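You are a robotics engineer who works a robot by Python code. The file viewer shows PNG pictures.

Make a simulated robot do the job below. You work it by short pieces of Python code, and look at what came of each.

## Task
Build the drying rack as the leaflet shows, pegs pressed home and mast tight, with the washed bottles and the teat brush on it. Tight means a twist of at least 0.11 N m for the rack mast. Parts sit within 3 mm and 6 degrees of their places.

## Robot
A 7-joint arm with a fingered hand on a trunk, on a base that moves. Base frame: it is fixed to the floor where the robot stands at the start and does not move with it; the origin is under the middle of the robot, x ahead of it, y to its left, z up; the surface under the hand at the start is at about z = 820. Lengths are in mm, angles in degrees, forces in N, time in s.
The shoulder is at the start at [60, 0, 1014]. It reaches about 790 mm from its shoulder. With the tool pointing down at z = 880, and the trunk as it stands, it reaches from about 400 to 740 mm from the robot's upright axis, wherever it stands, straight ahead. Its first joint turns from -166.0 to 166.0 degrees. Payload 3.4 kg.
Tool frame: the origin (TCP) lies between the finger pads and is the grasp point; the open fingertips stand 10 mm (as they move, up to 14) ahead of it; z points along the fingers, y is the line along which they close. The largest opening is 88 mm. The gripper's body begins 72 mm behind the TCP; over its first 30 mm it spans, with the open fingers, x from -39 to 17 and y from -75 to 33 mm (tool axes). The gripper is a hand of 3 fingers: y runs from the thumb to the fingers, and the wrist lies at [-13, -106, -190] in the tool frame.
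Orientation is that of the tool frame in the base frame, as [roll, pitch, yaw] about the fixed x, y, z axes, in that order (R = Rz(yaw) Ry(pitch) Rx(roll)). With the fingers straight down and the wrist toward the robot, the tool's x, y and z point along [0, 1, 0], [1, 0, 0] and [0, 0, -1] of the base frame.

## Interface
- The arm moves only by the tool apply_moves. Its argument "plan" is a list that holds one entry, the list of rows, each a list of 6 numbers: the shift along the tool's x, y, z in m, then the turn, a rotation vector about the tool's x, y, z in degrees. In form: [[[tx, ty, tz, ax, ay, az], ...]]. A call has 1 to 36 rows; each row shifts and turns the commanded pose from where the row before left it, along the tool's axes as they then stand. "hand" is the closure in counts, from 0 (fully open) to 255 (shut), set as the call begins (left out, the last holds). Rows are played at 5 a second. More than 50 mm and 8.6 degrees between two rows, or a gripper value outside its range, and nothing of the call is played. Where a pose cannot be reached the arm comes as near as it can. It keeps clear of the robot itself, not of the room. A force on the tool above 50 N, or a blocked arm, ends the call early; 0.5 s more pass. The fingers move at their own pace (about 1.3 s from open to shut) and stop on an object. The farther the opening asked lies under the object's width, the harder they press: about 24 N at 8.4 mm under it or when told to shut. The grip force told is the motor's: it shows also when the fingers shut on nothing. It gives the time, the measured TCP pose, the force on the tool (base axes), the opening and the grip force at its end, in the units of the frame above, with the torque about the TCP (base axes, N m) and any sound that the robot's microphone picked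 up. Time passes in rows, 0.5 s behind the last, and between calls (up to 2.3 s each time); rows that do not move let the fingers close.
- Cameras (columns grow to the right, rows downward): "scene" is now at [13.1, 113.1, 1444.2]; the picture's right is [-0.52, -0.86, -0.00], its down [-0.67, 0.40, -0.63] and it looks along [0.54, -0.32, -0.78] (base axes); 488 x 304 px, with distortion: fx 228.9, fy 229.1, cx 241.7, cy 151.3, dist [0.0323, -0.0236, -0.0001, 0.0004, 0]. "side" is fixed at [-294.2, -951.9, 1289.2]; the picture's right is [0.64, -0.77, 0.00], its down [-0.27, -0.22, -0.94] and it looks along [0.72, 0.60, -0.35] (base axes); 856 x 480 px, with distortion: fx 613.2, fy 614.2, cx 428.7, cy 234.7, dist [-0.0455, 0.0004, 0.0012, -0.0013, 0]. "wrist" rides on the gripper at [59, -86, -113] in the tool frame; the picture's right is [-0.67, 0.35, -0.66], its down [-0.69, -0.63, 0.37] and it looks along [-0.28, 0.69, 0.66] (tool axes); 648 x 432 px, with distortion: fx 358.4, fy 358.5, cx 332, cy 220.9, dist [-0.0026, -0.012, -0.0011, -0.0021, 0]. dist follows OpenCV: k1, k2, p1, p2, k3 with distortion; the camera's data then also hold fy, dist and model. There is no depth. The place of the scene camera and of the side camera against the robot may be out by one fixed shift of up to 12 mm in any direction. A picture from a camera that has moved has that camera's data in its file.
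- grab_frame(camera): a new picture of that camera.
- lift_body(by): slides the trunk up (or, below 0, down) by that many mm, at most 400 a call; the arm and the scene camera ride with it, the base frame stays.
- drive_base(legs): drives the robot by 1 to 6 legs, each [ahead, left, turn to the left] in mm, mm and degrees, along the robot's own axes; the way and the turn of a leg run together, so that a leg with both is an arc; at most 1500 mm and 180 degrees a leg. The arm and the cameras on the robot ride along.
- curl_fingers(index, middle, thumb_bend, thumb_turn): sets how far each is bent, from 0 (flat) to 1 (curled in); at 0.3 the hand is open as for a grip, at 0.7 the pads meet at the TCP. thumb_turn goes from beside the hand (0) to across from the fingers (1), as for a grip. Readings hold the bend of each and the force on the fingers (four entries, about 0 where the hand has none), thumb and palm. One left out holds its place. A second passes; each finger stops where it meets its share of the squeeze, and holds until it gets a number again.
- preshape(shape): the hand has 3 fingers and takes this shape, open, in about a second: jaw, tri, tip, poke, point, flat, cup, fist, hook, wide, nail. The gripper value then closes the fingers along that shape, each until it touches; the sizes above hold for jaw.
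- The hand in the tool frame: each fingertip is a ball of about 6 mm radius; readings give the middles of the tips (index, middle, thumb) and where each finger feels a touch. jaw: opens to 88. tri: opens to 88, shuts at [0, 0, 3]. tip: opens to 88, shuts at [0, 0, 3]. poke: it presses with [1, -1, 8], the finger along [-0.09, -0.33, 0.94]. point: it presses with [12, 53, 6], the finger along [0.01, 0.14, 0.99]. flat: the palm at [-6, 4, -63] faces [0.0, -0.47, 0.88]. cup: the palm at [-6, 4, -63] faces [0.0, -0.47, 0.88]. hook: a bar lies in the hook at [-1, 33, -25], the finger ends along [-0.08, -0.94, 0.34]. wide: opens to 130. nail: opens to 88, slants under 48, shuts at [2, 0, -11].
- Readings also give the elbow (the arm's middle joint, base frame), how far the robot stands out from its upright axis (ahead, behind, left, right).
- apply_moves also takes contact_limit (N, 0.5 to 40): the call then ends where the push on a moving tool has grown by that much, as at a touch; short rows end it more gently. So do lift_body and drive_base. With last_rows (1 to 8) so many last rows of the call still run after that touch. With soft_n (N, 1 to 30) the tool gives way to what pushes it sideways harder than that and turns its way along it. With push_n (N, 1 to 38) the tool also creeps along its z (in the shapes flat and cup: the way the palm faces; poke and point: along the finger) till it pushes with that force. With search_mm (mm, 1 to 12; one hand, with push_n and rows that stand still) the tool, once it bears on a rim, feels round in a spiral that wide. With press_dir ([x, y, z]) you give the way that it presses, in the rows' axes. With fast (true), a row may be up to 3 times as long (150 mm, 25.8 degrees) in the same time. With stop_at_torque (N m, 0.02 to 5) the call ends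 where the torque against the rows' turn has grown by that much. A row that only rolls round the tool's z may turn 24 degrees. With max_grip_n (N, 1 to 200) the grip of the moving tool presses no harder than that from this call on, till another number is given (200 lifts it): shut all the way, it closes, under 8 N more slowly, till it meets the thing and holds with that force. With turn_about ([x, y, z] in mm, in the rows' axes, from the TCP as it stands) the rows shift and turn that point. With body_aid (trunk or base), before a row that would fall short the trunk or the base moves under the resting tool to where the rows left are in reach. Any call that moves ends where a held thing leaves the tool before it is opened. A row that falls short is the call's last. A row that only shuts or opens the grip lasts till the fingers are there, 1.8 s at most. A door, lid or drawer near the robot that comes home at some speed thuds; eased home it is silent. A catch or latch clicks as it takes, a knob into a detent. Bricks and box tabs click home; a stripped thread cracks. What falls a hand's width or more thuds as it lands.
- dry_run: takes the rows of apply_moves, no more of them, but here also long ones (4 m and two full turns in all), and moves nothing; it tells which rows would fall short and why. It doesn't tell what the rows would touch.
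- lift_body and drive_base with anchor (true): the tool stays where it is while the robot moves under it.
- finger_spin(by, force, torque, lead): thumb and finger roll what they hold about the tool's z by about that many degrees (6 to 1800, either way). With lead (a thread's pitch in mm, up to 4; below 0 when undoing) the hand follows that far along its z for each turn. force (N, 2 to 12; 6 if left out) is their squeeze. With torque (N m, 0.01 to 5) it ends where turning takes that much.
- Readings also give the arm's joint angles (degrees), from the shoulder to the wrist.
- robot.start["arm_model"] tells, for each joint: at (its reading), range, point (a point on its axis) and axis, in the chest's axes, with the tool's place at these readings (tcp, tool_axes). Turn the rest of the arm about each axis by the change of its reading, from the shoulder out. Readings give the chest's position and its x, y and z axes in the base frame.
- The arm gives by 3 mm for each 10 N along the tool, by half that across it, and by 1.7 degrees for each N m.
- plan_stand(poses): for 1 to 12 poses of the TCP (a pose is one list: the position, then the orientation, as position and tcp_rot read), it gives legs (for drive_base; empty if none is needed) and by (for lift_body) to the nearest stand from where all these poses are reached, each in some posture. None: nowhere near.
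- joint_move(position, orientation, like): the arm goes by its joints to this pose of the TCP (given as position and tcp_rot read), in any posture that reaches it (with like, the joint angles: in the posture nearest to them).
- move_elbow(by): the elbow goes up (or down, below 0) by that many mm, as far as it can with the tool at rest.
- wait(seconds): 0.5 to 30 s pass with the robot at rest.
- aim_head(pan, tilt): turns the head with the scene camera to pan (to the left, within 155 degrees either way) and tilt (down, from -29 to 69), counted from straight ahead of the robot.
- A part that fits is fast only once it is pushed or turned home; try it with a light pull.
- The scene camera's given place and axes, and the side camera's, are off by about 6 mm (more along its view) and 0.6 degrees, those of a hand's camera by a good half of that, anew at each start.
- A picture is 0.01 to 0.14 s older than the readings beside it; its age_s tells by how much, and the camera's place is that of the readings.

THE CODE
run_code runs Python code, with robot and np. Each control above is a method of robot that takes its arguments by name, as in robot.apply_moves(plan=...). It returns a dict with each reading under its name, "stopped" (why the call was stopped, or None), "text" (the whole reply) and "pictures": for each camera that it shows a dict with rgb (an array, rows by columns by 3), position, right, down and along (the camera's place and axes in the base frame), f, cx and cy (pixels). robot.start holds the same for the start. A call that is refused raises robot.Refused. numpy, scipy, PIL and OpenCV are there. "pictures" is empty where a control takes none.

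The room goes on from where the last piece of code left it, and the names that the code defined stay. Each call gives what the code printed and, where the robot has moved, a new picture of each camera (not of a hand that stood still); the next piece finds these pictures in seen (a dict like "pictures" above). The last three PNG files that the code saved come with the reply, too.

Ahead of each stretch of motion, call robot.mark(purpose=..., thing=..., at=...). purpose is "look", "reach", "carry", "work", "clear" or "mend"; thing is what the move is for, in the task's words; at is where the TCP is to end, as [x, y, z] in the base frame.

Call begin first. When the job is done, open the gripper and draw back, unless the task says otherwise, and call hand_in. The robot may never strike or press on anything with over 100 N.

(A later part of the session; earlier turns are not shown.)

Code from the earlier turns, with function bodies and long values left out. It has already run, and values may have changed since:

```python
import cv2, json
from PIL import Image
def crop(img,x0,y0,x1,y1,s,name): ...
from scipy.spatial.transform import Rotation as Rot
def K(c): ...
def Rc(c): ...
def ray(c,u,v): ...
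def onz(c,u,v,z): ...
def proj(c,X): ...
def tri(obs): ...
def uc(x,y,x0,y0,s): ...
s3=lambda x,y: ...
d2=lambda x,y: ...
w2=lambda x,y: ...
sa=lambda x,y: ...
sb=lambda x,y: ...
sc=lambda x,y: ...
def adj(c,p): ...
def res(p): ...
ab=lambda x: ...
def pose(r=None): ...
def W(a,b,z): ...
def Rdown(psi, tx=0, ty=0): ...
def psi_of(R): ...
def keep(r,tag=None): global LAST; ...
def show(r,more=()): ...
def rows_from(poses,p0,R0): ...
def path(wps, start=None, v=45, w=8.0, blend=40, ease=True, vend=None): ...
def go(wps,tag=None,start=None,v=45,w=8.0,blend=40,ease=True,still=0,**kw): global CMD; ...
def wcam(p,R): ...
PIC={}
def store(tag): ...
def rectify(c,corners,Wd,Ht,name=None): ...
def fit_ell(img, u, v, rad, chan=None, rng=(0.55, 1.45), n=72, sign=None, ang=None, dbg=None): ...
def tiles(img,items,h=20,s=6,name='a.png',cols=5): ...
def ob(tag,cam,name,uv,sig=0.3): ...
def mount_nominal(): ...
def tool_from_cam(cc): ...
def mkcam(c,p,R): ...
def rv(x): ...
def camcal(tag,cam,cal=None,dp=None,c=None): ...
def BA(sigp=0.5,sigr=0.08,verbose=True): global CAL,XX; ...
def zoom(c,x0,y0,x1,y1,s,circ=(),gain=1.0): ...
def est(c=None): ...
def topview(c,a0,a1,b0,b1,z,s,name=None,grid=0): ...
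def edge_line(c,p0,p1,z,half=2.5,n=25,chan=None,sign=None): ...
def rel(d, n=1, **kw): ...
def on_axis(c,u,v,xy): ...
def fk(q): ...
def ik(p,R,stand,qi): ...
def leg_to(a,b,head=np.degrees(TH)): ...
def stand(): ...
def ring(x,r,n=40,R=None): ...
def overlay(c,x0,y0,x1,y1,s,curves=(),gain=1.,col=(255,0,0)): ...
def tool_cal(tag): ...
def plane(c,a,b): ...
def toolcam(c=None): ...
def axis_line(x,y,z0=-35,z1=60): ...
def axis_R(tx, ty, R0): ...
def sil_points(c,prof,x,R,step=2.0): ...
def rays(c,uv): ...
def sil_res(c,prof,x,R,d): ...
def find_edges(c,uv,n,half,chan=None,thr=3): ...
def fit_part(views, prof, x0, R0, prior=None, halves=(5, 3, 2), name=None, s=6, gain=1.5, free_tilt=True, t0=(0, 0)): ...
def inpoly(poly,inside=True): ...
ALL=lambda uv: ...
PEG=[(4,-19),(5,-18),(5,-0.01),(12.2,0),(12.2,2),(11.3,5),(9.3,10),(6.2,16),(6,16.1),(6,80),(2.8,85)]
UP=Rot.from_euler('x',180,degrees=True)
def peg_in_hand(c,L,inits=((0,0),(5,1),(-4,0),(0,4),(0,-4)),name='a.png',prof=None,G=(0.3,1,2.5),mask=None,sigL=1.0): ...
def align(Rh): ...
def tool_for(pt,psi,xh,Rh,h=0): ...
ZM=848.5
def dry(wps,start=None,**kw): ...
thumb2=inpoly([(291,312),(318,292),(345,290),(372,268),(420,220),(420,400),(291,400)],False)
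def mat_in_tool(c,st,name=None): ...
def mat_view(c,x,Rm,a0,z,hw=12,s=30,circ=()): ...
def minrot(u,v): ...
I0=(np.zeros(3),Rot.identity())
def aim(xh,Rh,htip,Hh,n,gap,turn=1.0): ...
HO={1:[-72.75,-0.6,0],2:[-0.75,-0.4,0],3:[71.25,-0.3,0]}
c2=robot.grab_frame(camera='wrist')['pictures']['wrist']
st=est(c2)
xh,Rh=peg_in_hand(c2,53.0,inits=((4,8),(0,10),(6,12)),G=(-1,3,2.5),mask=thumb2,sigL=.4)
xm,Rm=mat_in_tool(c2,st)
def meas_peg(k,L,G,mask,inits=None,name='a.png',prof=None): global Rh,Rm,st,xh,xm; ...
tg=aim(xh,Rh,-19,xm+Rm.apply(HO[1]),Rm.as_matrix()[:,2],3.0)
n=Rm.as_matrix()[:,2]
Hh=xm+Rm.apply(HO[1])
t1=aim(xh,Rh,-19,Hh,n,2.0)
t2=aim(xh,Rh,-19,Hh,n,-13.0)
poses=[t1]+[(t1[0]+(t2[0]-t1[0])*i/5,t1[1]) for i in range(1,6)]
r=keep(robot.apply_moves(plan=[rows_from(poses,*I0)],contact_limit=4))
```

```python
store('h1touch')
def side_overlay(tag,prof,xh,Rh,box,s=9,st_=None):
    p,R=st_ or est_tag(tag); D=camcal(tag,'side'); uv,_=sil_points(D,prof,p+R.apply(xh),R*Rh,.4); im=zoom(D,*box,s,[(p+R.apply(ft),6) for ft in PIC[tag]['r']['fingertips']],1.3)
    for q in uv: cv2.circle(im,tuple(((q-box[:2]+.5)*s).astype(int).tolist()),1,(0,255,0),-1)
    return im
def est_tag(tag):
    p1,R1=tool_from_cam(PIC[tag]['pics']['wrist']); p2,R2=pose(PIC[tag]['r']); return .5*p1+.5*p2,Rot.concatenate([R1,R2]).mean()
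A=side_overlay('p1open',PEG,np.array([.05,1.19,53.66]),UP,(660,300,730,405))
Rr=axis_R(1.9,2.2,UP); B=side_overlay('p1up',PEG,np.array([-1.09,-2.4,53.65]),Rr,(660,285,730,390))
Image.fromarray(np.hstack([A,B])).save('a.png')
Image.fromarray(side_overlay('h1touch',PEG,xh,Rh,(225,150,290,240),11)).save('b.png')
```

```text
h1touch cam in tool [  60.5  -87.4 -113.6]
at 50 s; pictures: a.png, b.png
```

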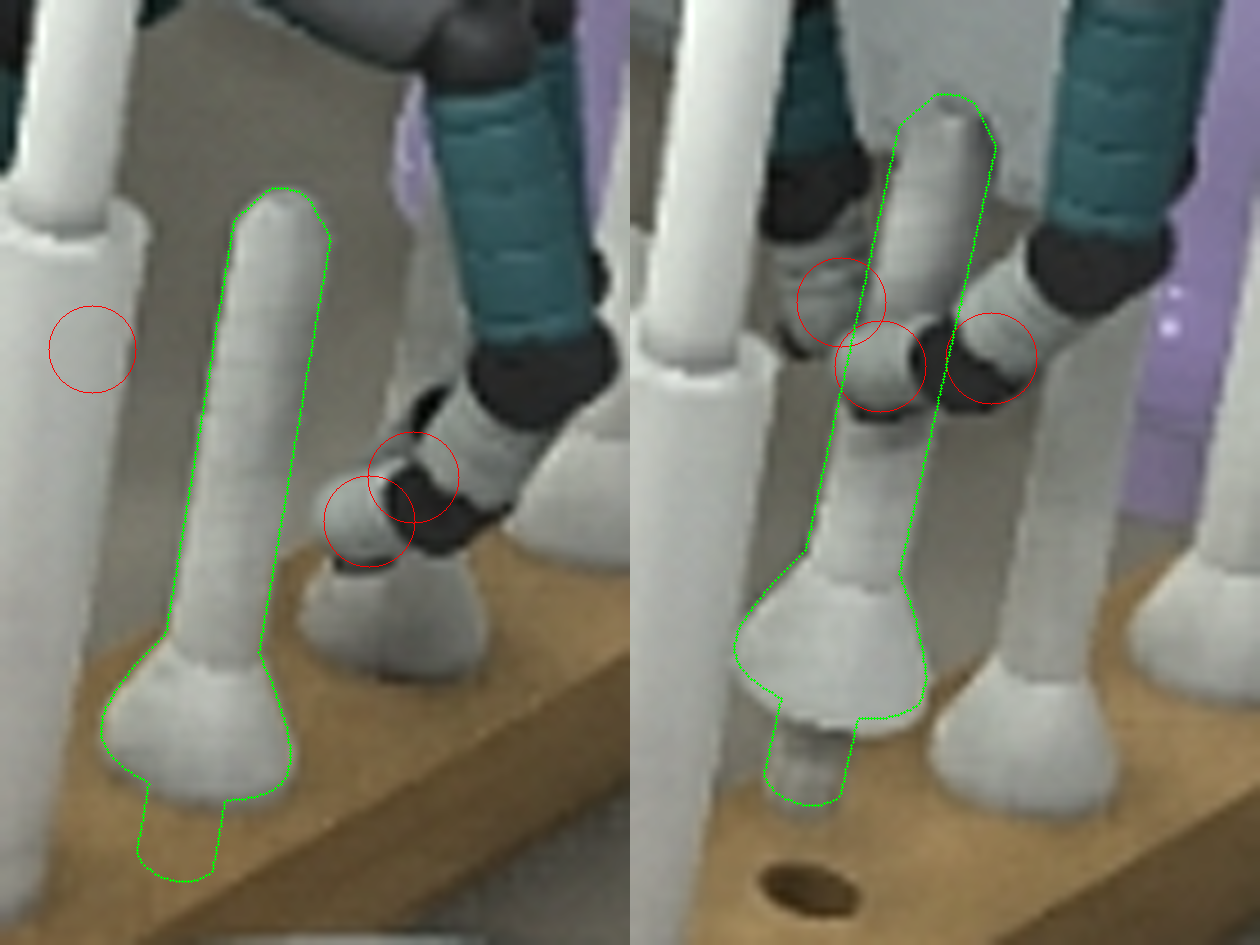

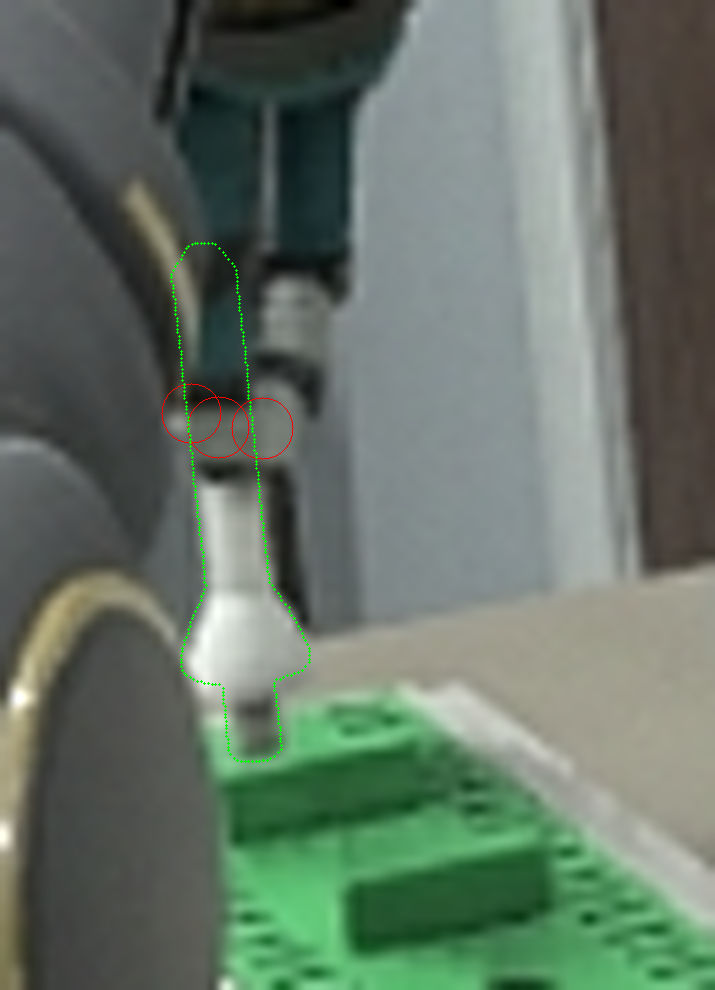

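```python
PEG=[(4,-20),(5,-19),(5,-0.01),(12.5,0),(12.5,2),(11.5,5.1),(9.5,10.2),(6.3,16.3),(6.1,16.4),(6.1,81.3),(2.85,86.4)]
HT=-20
def meas_peg(k,L,G,mask,inits=None,name='a.png',prof=None,sigL=.4):
    global xh,Rh,xm,Rm,st
    c2=robot.grab_frame(camera='wrist')['pictures']['wrist']; st=est(c2)
    t=np.degrees((UP.inv()*Rh).as_rotvec())[:2]
    xh,Rh=peg_in_hand(c2,L,inits=inits or [t,t+[3,0],t+[0,3],t-[0,3],t-[3,0]],G=G,mask=mask,sigL=sigL,name=name,prof=prof)
    xm,Rm=mat_in_tool(c2,st); e=Rm.inv().apply(xh+Rh.apply([0,0,HT])-xm)-HO[k]
    print('tip in mat',e,'tilt',Rm.inv().apply(Rh.as_matrix()[:,2])*57.3); return e
e=meas_peg(1,54.5,(-1,3,2.5),thumb2)
n=Rm.as_matrix()[:,2]; Hh=xm+Rm.apply(HO[1])
t1=aim(xh,Rh,HT,Hh,n,e[2]+2.5,turn=.5)
r=keep(robot.apply_moves(plan=[rows_from([(n*2.5,Rot.identity()),t1],*I0)])); show(r,['finger forces','fingertips'])
e=meas_peg(1,54.5,(-1,3,2.5),thumb2)
```

```text
fit origin [-9.88, 3.38, 54.39] up [10.0, 1.1, -56.4] rms 0.10 [160]
at grip [-0.8  4.4  3.3] tip [-13.4   3.   74.1]
slots 9 corr [0.57, -0.56, -0.72, 0.05, -0.24, -0.1] rms px 0.18
tip in mat [-3.3  1.8  0.2] tilt [ 1.8 -0.2 57.3]
t 51.2 stop: None | ab [-268.6  351.1  927.6] psi 57.2 z-axis [-6.7 -7.3] F [ 0.2 -1.1 -0.6] T [0.01, -0.01, 0.0] w 0.3 gf 6.1
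   finger forces [9.0, 9.5, 0.0, 0.1, 6.5, 0.0]
   fingertips [[7.2, 11.0, 5.0], [-9.4, -1.6, 0.9], [-1.7, -4.3, 1.1]]
   > touch: [[4.7, 9.2, 4.6], [-5.9, 1.7, 2.5], [-3.6, -1.8, 1.2]]
fit origin [-10.51, 1.79, 54.45] up [10.8, 2.9, -56.2] rms 0.09 [169]
at grip [-0.7  4.4  3.5] tip [-14.3   0.8  74.1]
slots 9 corr [2.14, -0.35, -0.92, 0.05, -0.02, -0.1] rms px 0.16
tip in mat [ 3.4 -0.5  3.1] tilt [-1.6 -0.2 57.3]
at 51 s; pictures: scene, wrist, side, a.png
```

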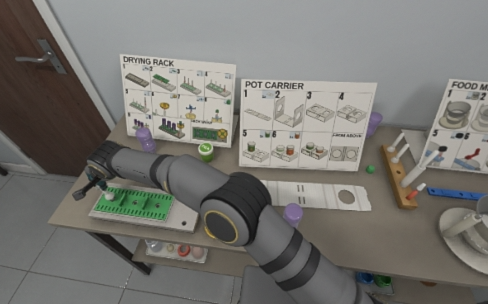

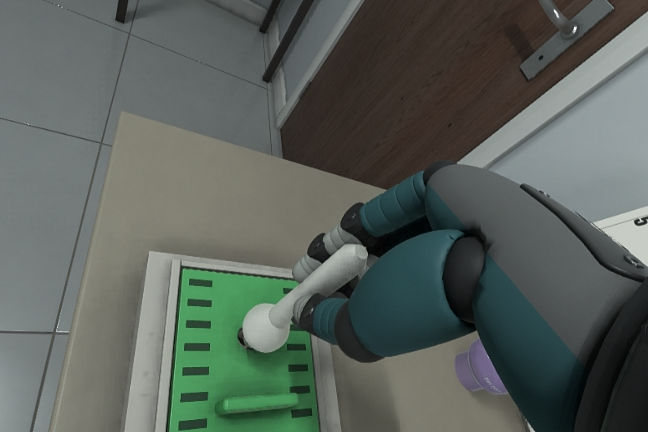

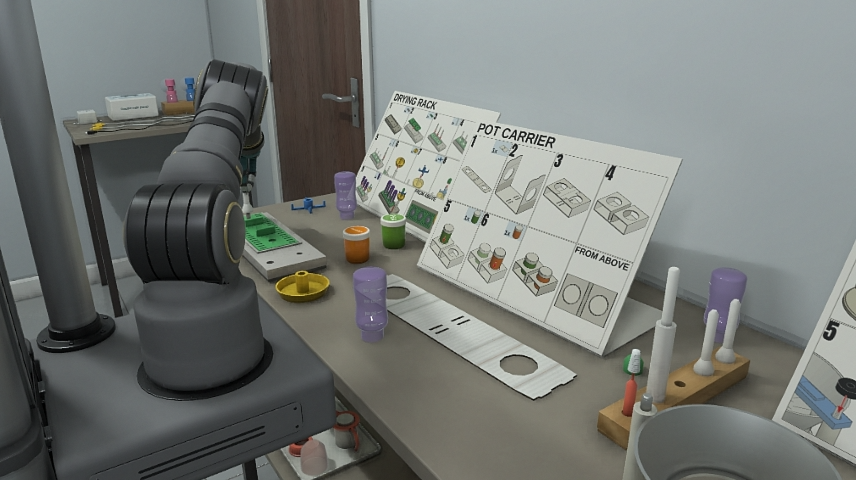

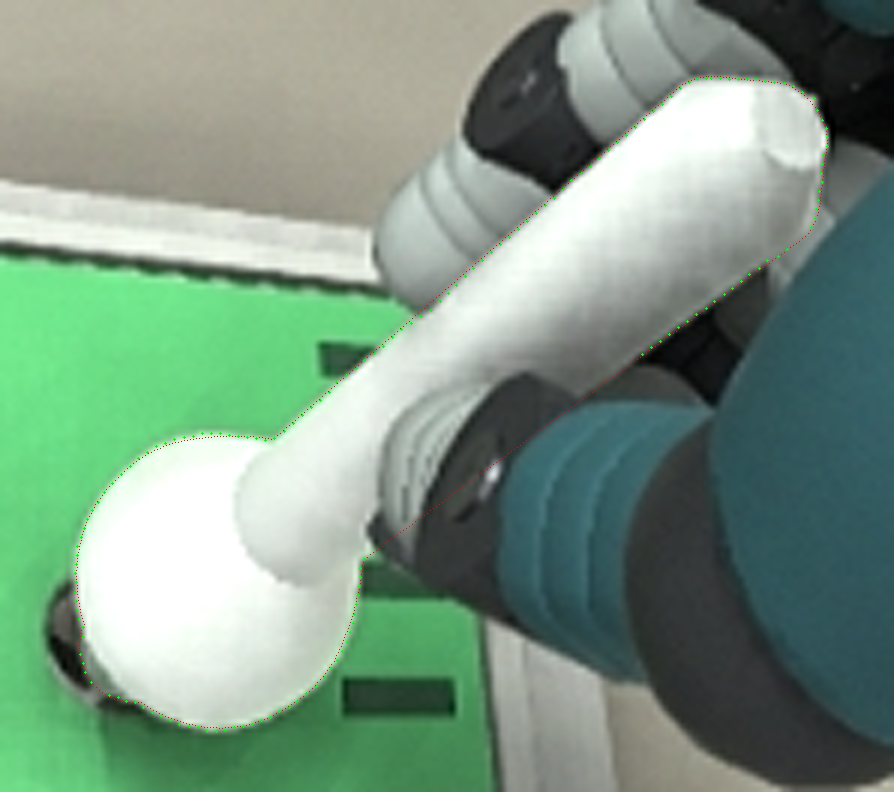

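```python
def insert(k,e,depth=-13,lim=4,turn=0.0,g0=None,nr=5,**kw):
    n=Rm.as_matrix()[:,2]; Hh=xm+Rm.apply(HO[k])
    t1=aim(xh,Rh,HT,Hh,n,e[2]-1 if g0 is None else g0,turn); t2=aim(xh,Rh,HT,Hh,n,depth,turn)
    poses=[t1]+[(t1[0]+(t2[0]-t1[0])*i/nr,t1[1]) for i in range(1,nr+1)]
    r=keep(robot.apply_moves(plan=[rows_from(poses,*I0)],contact_limit=lim,**kw)); show(r,['finger forces','fingertips']); return r
r=insert(1,e,turn=.5,lim=3)
e=meas_peg(1,54.5,(-1,3,2.5),thumb2)
```

```text
t 53.0 stop: stopped in row 6: the force on the tool changed by as much as was asked; the commanded pose now lies on the row's line, as far along as the tool got | ab [-272.8  352.7  916.3] psi 57.2 z-axis [-7.6 -7.4] F [ 0.2 -0.8 -2.7] T [-0.02, 0.01, 0.05] w 0.3 gf 5.8
   finger forces [9.1, 9.6, 0.1, 0.1, 6.1, 0.0]
   fingertips [[7.2, 11.0, 5.0], [-9.4, -1.6, 0.9], [-1.7, -4.3, 1.1]]
   > touch: [[5.0, 8.6, 3.3], [-5.6, 1.4, 1.6], [-2.6, -2.4, 2.0]]
fit origin [-10.67, 1.13, 54.49] up [11.1, 3.4, -56.1] rms 0.11 [171]
at grip [-0.6  4.2  3.6] tip [-14.5  -0.1  74.1]
slots 9 corr [0.58, 0.3, 0.4, -0.0, 0.07, -0.15] rms px 0.12
tip in mat [ 0.1  0.4 -7.4] tilt [-1.4 -0.1 57.3]
at 53 s; pictures: scene, wrist, side, a.png
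```

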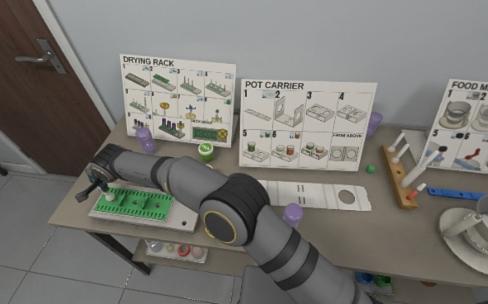

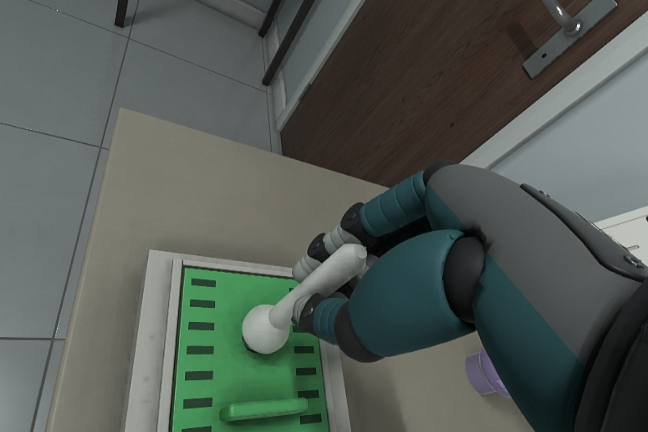

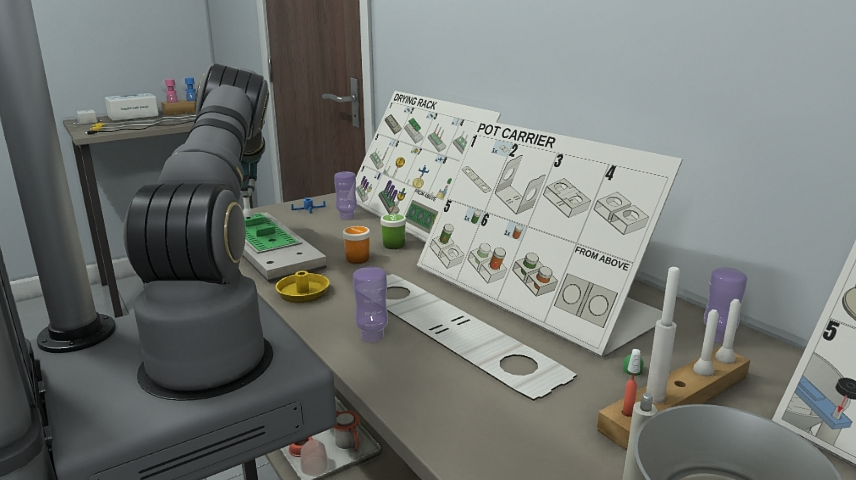

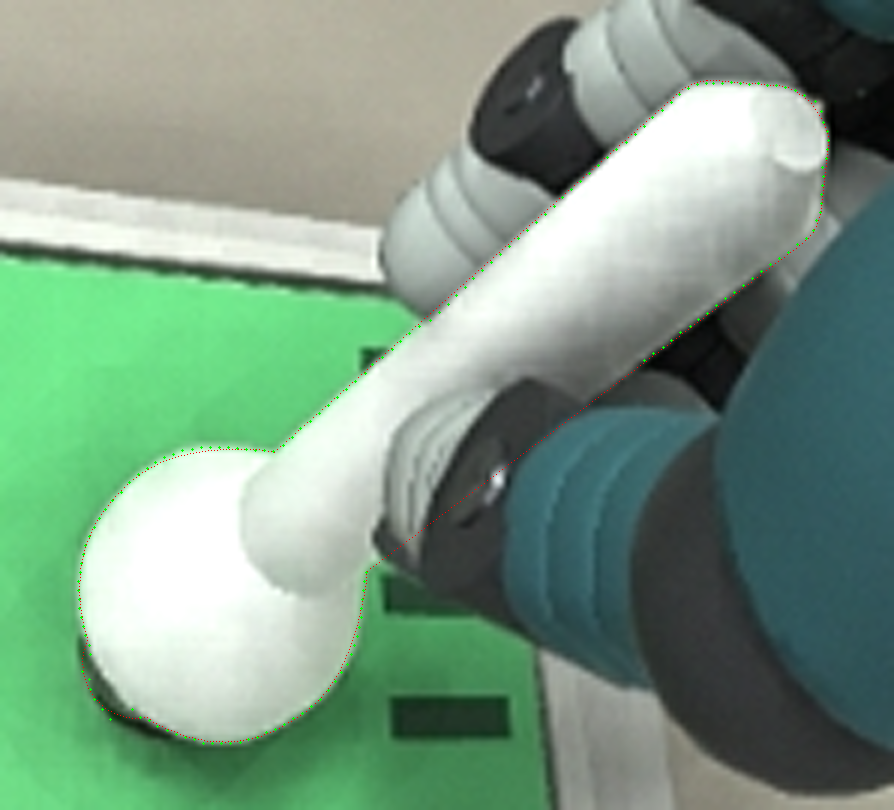

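```python
robot.mark(purpose='work',thing='first peg',at=[float(v) for v in W(-272,353,902)])
r=insert(1,e,depth=-24,lim=24,turn=1.0,nr=8,max_grip_n=16)
print(r['text'])
e=meas_peg(1,52,(-1,3,2.5),thumb2,sigL=5)
```

```text
t 55.2 stop: None | ab [-267.9  353.9  907.5] psi 57.1 z-axis [-9.  -7.4] F [ 2.6 -0.3  9.2] T [-0.17, -0.01, -0.05] w 0.3 gf 15.4
   finger forces [11.1, 13.6, 0.0, 0.1, 16.7, 0.1]
   fingertips [[8.4, 0.7, 1.7], [-9.4, -1.6, 0.9], [-0.5, -3.2, 0.4]]
   > touch: [[7.7, 9.9, -11.7], [-4.9, 0.8, 1.1], [-2.4, -1.1, 2.5]]
t: 55.2
position: [414.2, 159.6, 907.5]
tcp_rot: [176.3, -11.1, 131.8]
contact_force: [-1.0, -2.4, 9.2]
torque: [-0.17, -0.01, -0.05]
grip_width: 0.3
grasp_force: 15.4
shape: jaw
bend: [0.71, 0.73, 0.7, 1.0]
finger forces: [11.1, 13.6, 0.0, 0.1, 16.7, 0.1]
fingertips: [[8.4, 0.7, 1.7], [-9.4, -1.6, 0.9], [-0.5, -3.2, 0.4]]
touch: [[7.7, 9.9, -11.7], [-4.9, 0.8, 1.1], [-2.4, -1.1, 2.5]]
joint angles: [-55.1, 59.2, 19.8, 55.2, -21.1, 26.3, 20.8]
elbow: [182.0, -196.3, 1167.6]
joints allow a turn about the tool's z of: [40.0, -40.0]
trunk travel left (down, up): [-537.0, 53.0]
robot x, y, heading: [-52.4, -342.1, -16.2]
stands out: [354.0, 262.0, 638.0, 270.0]
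chest position: [-55.2, -340.6, 1063.6]
chest axes: [[0.9604, -0.2786, 0.0008], [0.2786, 0.9604, -0.0003], [-0.0007, 0.0005, 1.0]]
head pan, tilt: [8.0, 50.0]
fit origin [-9.73, 2.39, 51.64] up [10.3, 3.6, -56.3] rms 0.14 [159]
at grip [-0.9  5.5  3.4] tip [-13.3   1.1  71.3]
slots 9 corr [0.36, -0.4, -0.53, 0.02, 0.11, -0.07] rms px 0.09
tip in mat [ -0.1   0.4 -13.5] tilt [ 0.3  0.5 57.3]
at 55 s; pictures: scene, wrist, side, a.png
```

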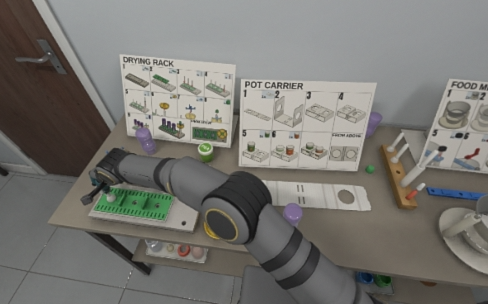

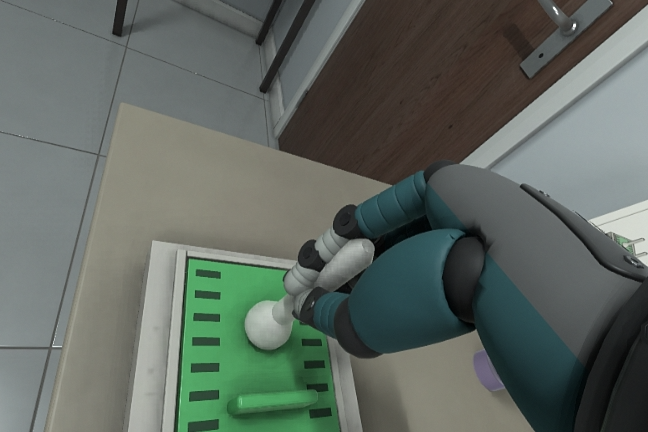

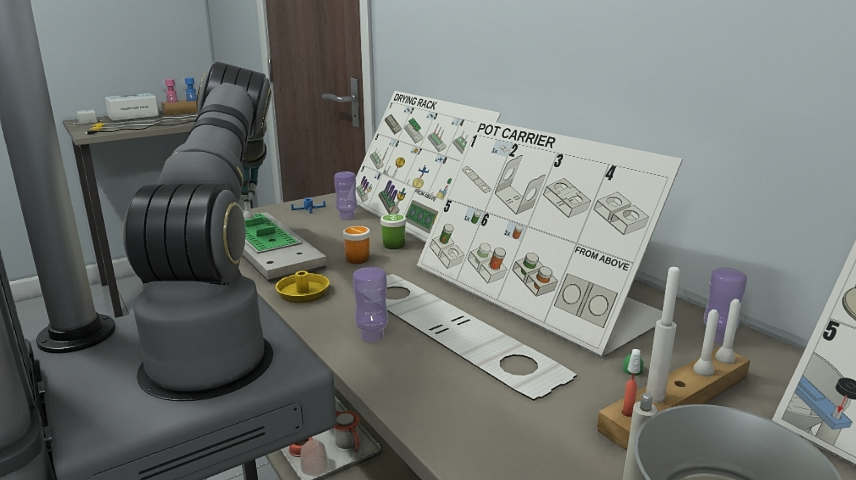

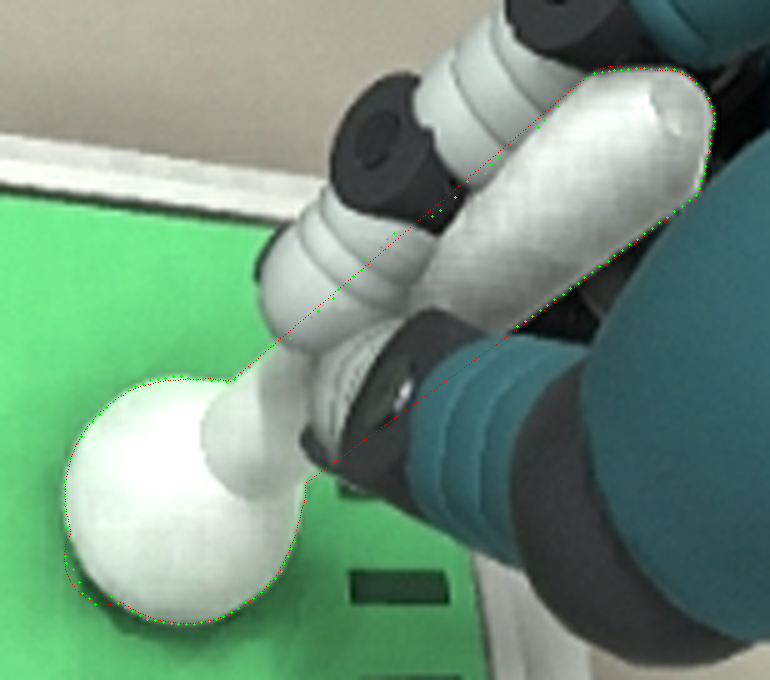

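```python
r=rel((-0.5,0,-13),6,contact_limit=22,max_grip_n=22,more=['finger forces','fingertips'])
print([l for l in r['text'].splitlines() if 'ound' in l])
e=meas_peg(1,47,(-1,4,2.5),thumb2,sigL=8)
```

```text
t 56.7 stop: None | ab [-270.9  351.2  901. ] psi 57.2 z-axis [-9.7 -7.5] F [ 3.  -3.3 20.5] T [-0.04, 0.01, -0.01] w 0.3 gf 22.3
   finger forces [26.5, 22.3, 0.1, 0.1, 20.5, 0.1]
   fingertips [[6.0, 4.4, 3.3], [-8.2, -6.0, -1.7], [2.3, -2.3, 0.8]]
   > touch: [[6.4, 10.8, -8.3], [-6.0, 7.0, -7.3], [1.0, 1.0, 0.9]]
   > heard: snap
[]
fit origin [-12.46, 2.6, 51.42] up [11.4, 4.4, -56.0] rms 0.11 [135]
at grip [-2.7  6.3  3.6] tip [-16.4   1.1  71. ]
slots 9 corr [-0.42, -0.03, 0.39, -0.09, 0.35, -0.17] rms px 0.07
tip in mat [ -0.4   1.  -19.5] tilt [-0.4 -0.1 57.3]
at 57 s; pictures: scene, wrist, side, a.png
```

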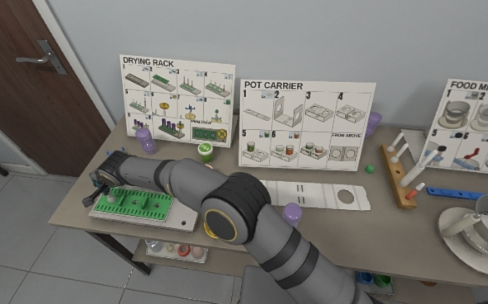

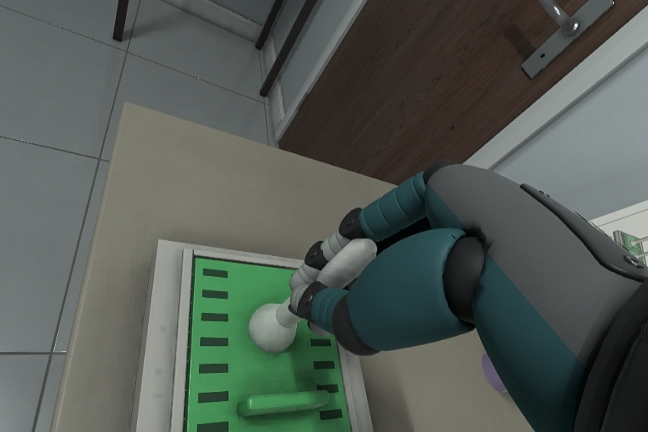

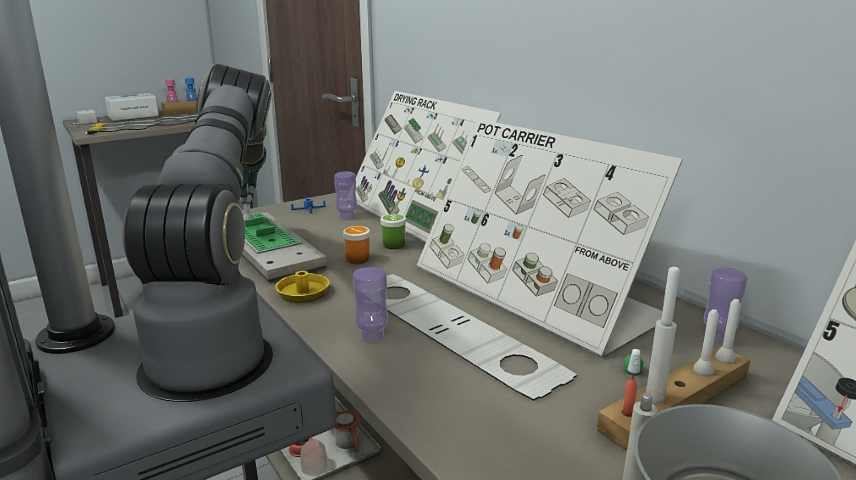

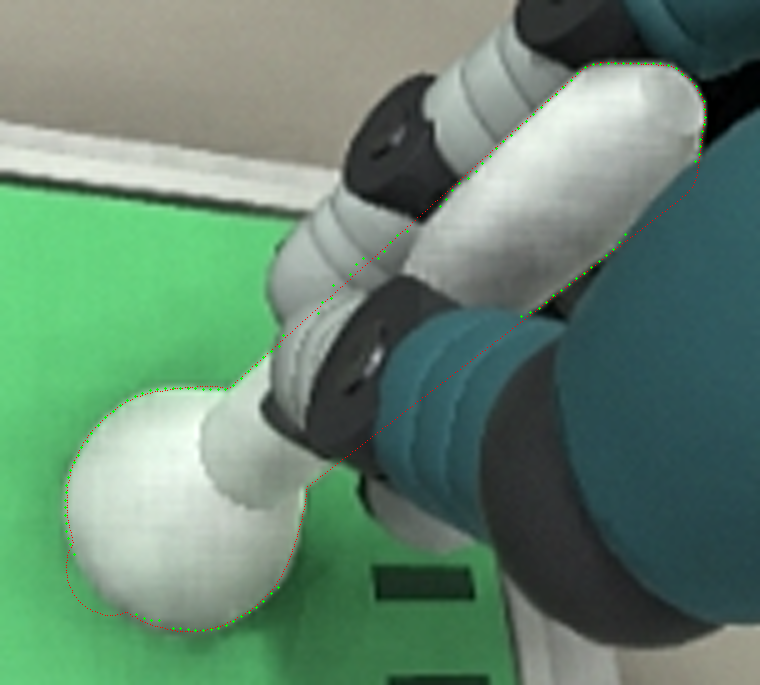

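```python
store('p1home')
robot.mark(purpose='clear',thing='first peg',at=[float(v) for v in W(-271,352,960)])
r=rel((-1,1,9),2,still=2,hand=135,max_grip_n=200,more=['finger forces','fingertips'])
st=est(); p,R=st
P2=(XX['p2top']*.65+XX['p2b']*.35); R2=Rdown(-60); g2=P2-R2.apply([-2,0.5,0]); g2[2]=905
robot.mark(purpose='reach',thing='second peg',at=[float(v) for v in g2])
wp=[(p+[0,0,62],R),(W(-100,400,1000),Rdown(30)),(W(400,520,1005),Rdown(-35)),(W(592,615,975),Rdown(-55)),(g2+[0,0,52],R2)]
if dry(wp,st,blend=25):
    r=go(wp,'prep2',start=st,blend=25,still=1); show(r,['joint angles'])
```

```text
p1home cam in tool [  58.2  -87.1 -113.4]
t 58.1 stop: None | ab [-273.5  353.2  895.4] psi 57.3 z-axis [-9.  -7.6] F [-0.3 -0.1  0.1] T [0.0, -0.03, 0.02] w 42.1 gf 0.1
   finger forces [0.0, 0.0, 0.0, 0.0, 0.0, 0.0]
   fingertips [[4.3, 35.9, 1.1], [-9.0, 36.8, 0.8], [0.5, -25.5, 3.4]]
25 every row is in reach

t 64.6 stop: None | ab [634.2 641.1 956.7] psi -60.2 z-axis [-0.  -0.4] F [ 0.4 -0.3 -0.3] T [0.01, 0.0, -0.01] w 42.6 gf 0.0
t 64.6 stop: None | ab [634.2 641.1 956.7] psi -60.2 z-axis [-0.  -0.4] F [ 0.4 -0.3 -0.3] T [0.01, 0.0, -0.01] w 42.6 gf 0.0
   joint angles [7.7, 49.8, -28.1, 62.3, -1.9, 41.6, 40.0]
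at 65 s; pictures: scene, wrist, side
```

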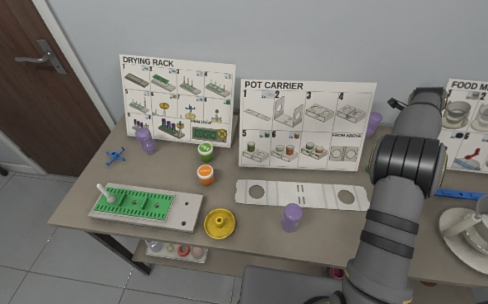

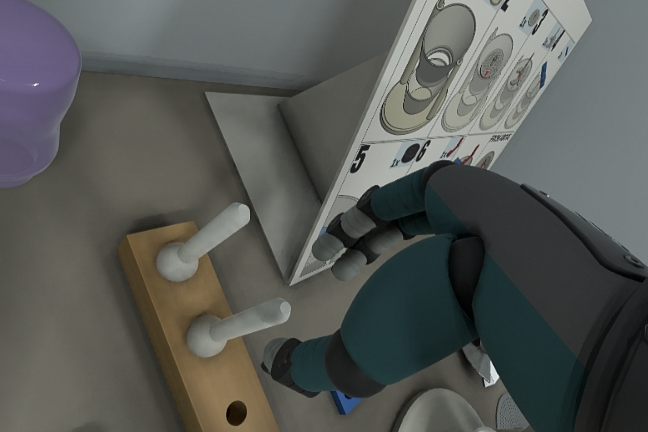

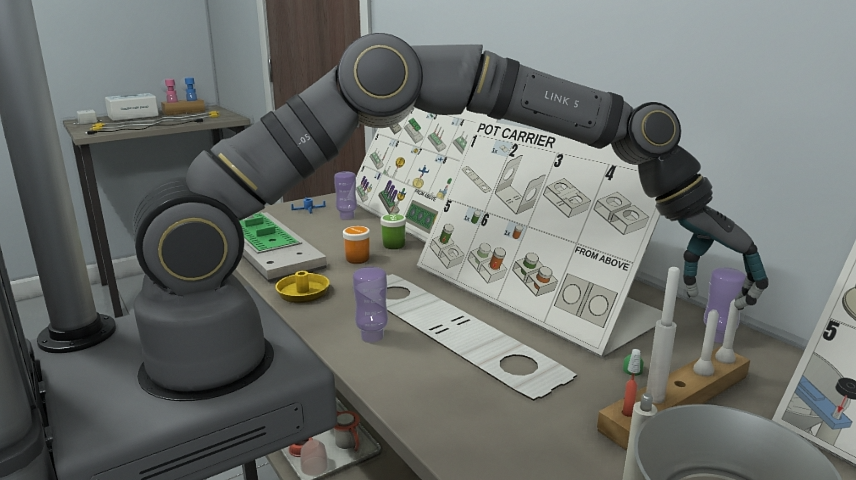

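```python
store('prep2'); st=est(PIC['prep2']['pics']['wrist'])
def stand_in_tool(c,st,xw,prof,mask=ALL,sigz=1.0,name='a.png',halves=(6,3,2)):
    p,R=st; x0=R.inv().apply(np.array(xw)-p); R0=R.inv(); up=R0.apply([0,0,1.])
    x,Rr=fit_part([(toolcam(c),mask,1)],prof,x0,R0,prior=lambda x,Rr:np.r_[((x-x0)@up)/sigz,(Rr.as_matrix()[:,2]-up)*57.3/.3],name=name,halves=halves)
    print('in tool',x,'world',ab(p+R.apply(x)),'shift',ab(R.apply(x-x0))); return x,Rr
x,Rr=stand_in_tool(seen['wrist'],st,[*XX['p2b'][:2],848.3],PEG[3:])
x3,_=stand_in_tool(seen['wrist'],st,[*XX['p3b'][:2],848.3],PEG[3:],name='b.png')
def grasp_pose(x,Rr,h,at=(-2,.5,0)):
    Rn=minrot(np.array([0,0,-1.]),Rr.as_matrix()[:,2]); return x+Rr.apply([0,0,h])-Rn.apply(at),Rn
tg=grasp_pose(x,st[1].inv(),56); print(tg[0],np.degrees(tg[1].as_rotvec()))
r=go([(tg[0]*[1,1,.3],tg[1]),tg],'p2down',start=I0,v=18,blend=5,still=1)
c2=robot.grab_frame(camera='wrist')['pictures']['wrist']; st=est(c2)
openmask=inpoly([(262,322),(300,327),(345,305),(362,262),(420,220),(420,400),(262,400)],False)
x,Rr=stand_in_tool(c2,st,[*XX['p2b'][:2],848.3],PEG[3:],mask=openmask)
```

```text
prep2 cam in tool [  58.9  -88.  -112.8]
fit origin [-1.73, 1.25, 110.41] up [-0.2, -0.5, -57.3] rms 0.07 [160]
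in tool [ -1.7   1.3 110.4] world [635.8 639.  846.3] shift [ 1.9  0.1 -2. ]
fit origin [41.92, 25.93, 110.15] up [-0.3, -0.2, -57.3] rms 0.11 [150]
in tool [ 41.9  25.9 110.2] world [635.5 689.2 846.3] shift [ 1.5  0.6 -2. ]
[-0.1  0.6 54.4] [-0.1  0.4  0. ]
t 66.0 stop: None | ab [633.7 640.8 902.5] psi -60.0 z-axis [-0.1  0.2] F [-0.1 -0.  -0.4] T [-0.04, 0.0, 0.02] w 42.6 gf 0.1
fit origin [-2.28, -0.21, 55.21] up [0.1, -0.0, -57.3] rms 0.07 [163]
in tool [-2.3 -0.2 55.2] world [634.2 639.2 846.7] shift [ 0.2  0.3 -1.6]
at 66 s; pictures: scene, wrist, side, b.png, a.png
```

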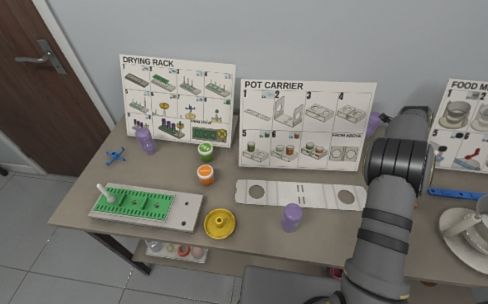

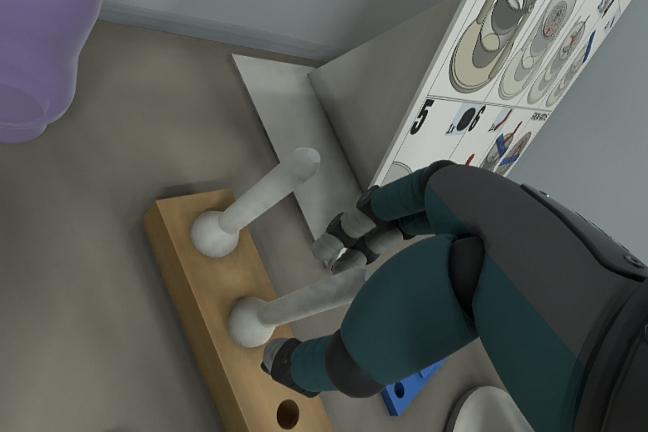

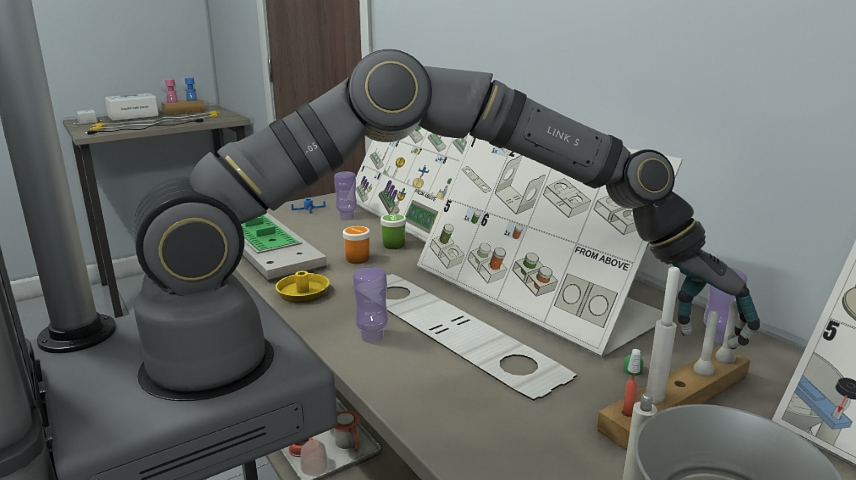

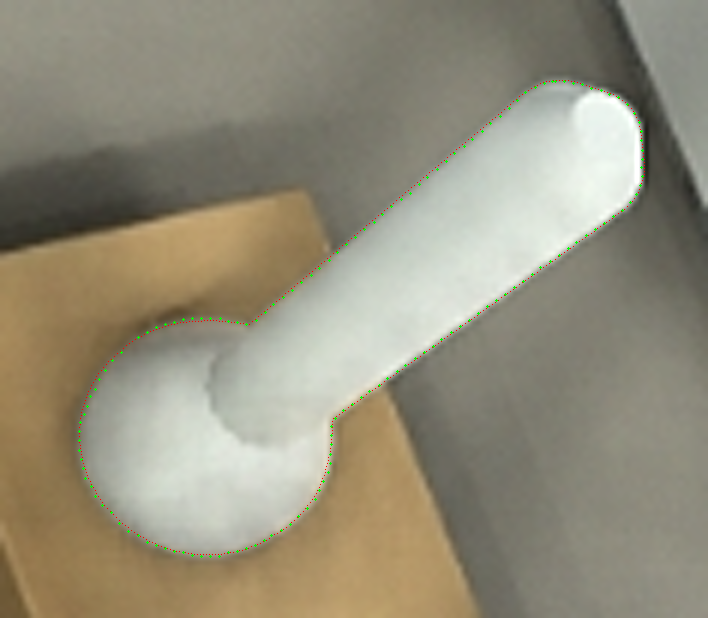

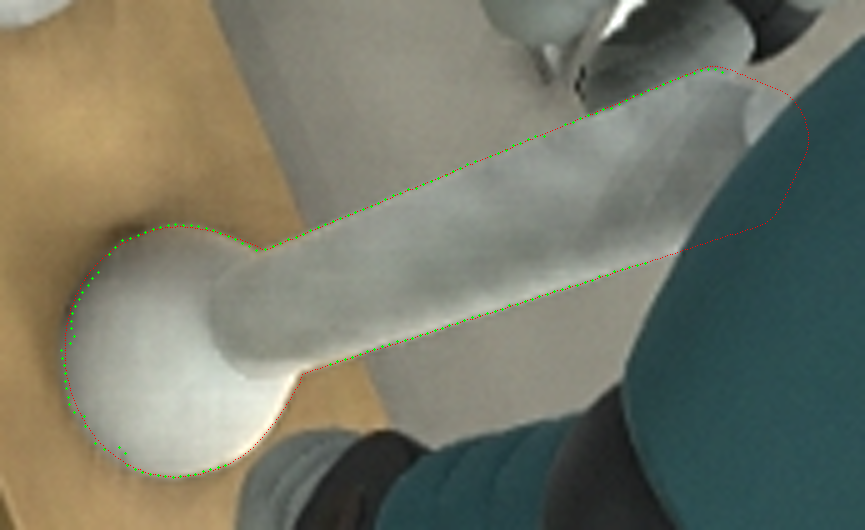

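```python
r=keep(robot.apply_moves(plan=[[[-0.0006,0,0,0,0,0],[0]*6,[0]*6,[0]*6]],hand=246)); show(r,['finger forces','fingertips','bend'])
```

```text
t 69.0 stop: None | ab [633.7 640.8 902.6] psi -60.1 z-axis [-0.1  0.3] F [-0.7  0.7  0.6] T [0.0, -0.01, -0.04] w 6.5 gf 7.3
   finger forces [5.7, 3.7, 0.0, 0.0, 7.4, 0.0]
   fingertips [[6.2, 5.6, 3.0], [-9.1, 7.4, 3.5], [0.2, -9.0, 1.8]]
   bend [0.7, 0.69, 0.66, 1.0]
   > touch: [[3.6, 2.9, 3.5], [-6.5, 5.4, 1.7], [-0.8, -5.2, 2.1]]
at 69 s; pictures: scene, wrist, side
```

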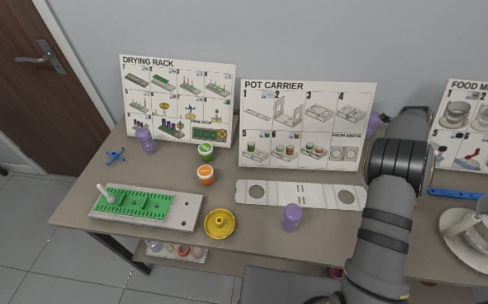

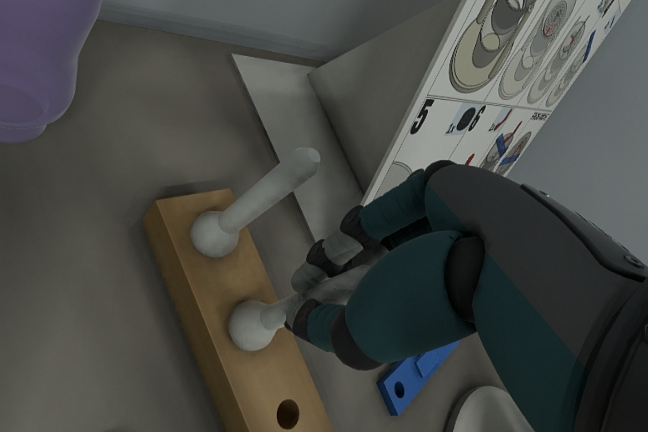

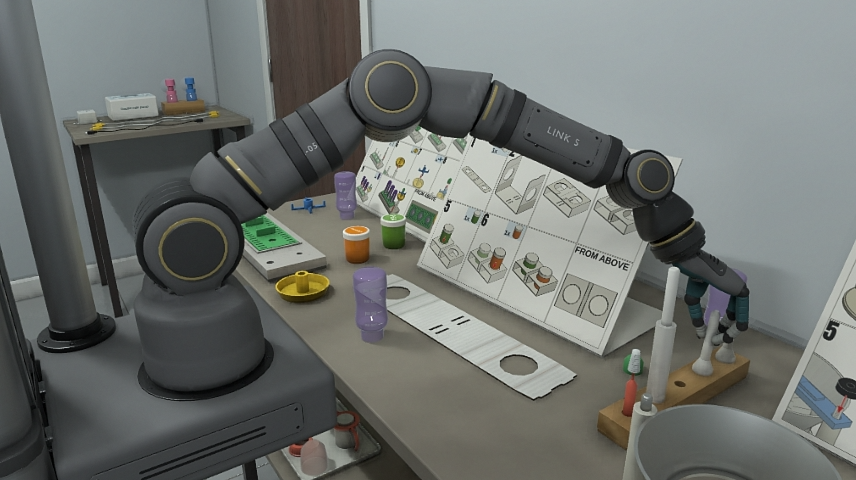

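```python
store('p2grip')
robot.mark(purpose='carry',thing='second peg',at=[float(v) for v in W(-202,356,903)])
r=rel((0,0,28),3,contact_limit=8,more=['finger forces','fingertips'])
c2=robot.grab_frame(camera='wrist')['pictures']['wrist']; st=est(c2)
thumb=inpoly([(282,305),(318,292),(345,290),(356,262),(420,220),(420,400),(282,400)],False)
xh,Rh=peg_in_hand(c2,55.2,G=(-1.7,0,2.5),mask=thumb,sigL=.4,name='b.png')
H2=XX['h2']
wp=[(W(580,600,975),Rdown(-55)),(W(400,520,1000),Rdown(-35)),(W(-60,400,990),Rdown(30)),tool_for([H2[0],H2[1],ZM+38],48,xh,Rh,HT),tool_for([H2[0],H2[1],ZM+12],48,xh,Rh,HT)]
if not r['stopped'] and r['grasp_force']>4 and dry(wp,st,blend=30):
    r=go(wp,'h2hover',start=st,blend=30,still=1); show(r,['joint angles','finger forces','fingertips'])
    e=meas_peg(2,55.2,(-1.7,0,2.5),thumb)
```

```text
p2grip cam in tool [  60.   -87.1 -112. ]
t 70.7 stop: None | ab [635.4 641.4 929.9] psi -60.0 z-axis [-0.   0.2] F [-0.1  0.2 -0.7] T [0.02, -0.03, 0.01] w 6.0 gf 9.0
   finger forces [5.9, 3.8, 0.0, 0.0, 6.3, 0.0]
   fingertips [[5.5, 6.4, 2.7], [-9.1, 7.4, 3.5], [0.5, -9.3, 1.8]]
   > touch: [[2.4, 4.5, 3.2], [-7.2, 5.3, 3.0], [-0.9, -4.5, 2.2]]
fit origin [-4.02, -2.74, 55.05] up [0.7, 1.8, -57.3] rms 0.09 [130]
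at grip [-3.4 -1.1  2.5] tip [-4.2 -3.4 75. ]
23 every row is in reach

t 76.5 stop: None | ab [-206.9  350.1  934.8] psi 48.1 z-axis [-2.   0.6] F [-0.6  0.5  0.2] T [0.01, 0.02, 0.05] w 6.1 gf 8.0
   > touch: [[2.2, 2.4, 3.0], [-6.9, 4.5, 1.5], [-1.2, -5.6, 2.4]]
t 76.5 stop: None | ab [-206.9  350.1  934.8] psi 48.1 z-axis [-2.   0.6] F [-0.6  0.5  0.2] T [0.01, 0.02, 0.05] w 6.1 gf 8.0
   joint angles [-66.2, 41.8, 2.5, 75.8, -29.0, 27.8, 41.3]
   finger forces [4.0, 3.6, 0.0, 0.0, 5.4, 0.0]
   fingertips [[5.8, 3.8, 3.0], [-9.5, 8.1, 1.9], [0.9, -8.6, 1.6]]
   > touch: [[2.2, 2.4, 3.0], [-6.9, 4.5, 1.5], [-1.2, -5.6, 2.4]]
fit origin [-5.94, -1.4, 54.94] up [4.9, -3.1, -57.0] rms 0.13 [124]
at grip [-1.5 -4.3  2.8] tip [-7.7 -0.3 74.8]
slots 18 corr [0.57, 0.12, -0.43, 0.05, 0.22, -0.07] rms px 0.12
tip in mat [-1.   1.4 11.9] tilt [ 0.9 -6.6 56.9]
at 76 s; pictures: scene, wrist, side, b.png, a.png
```

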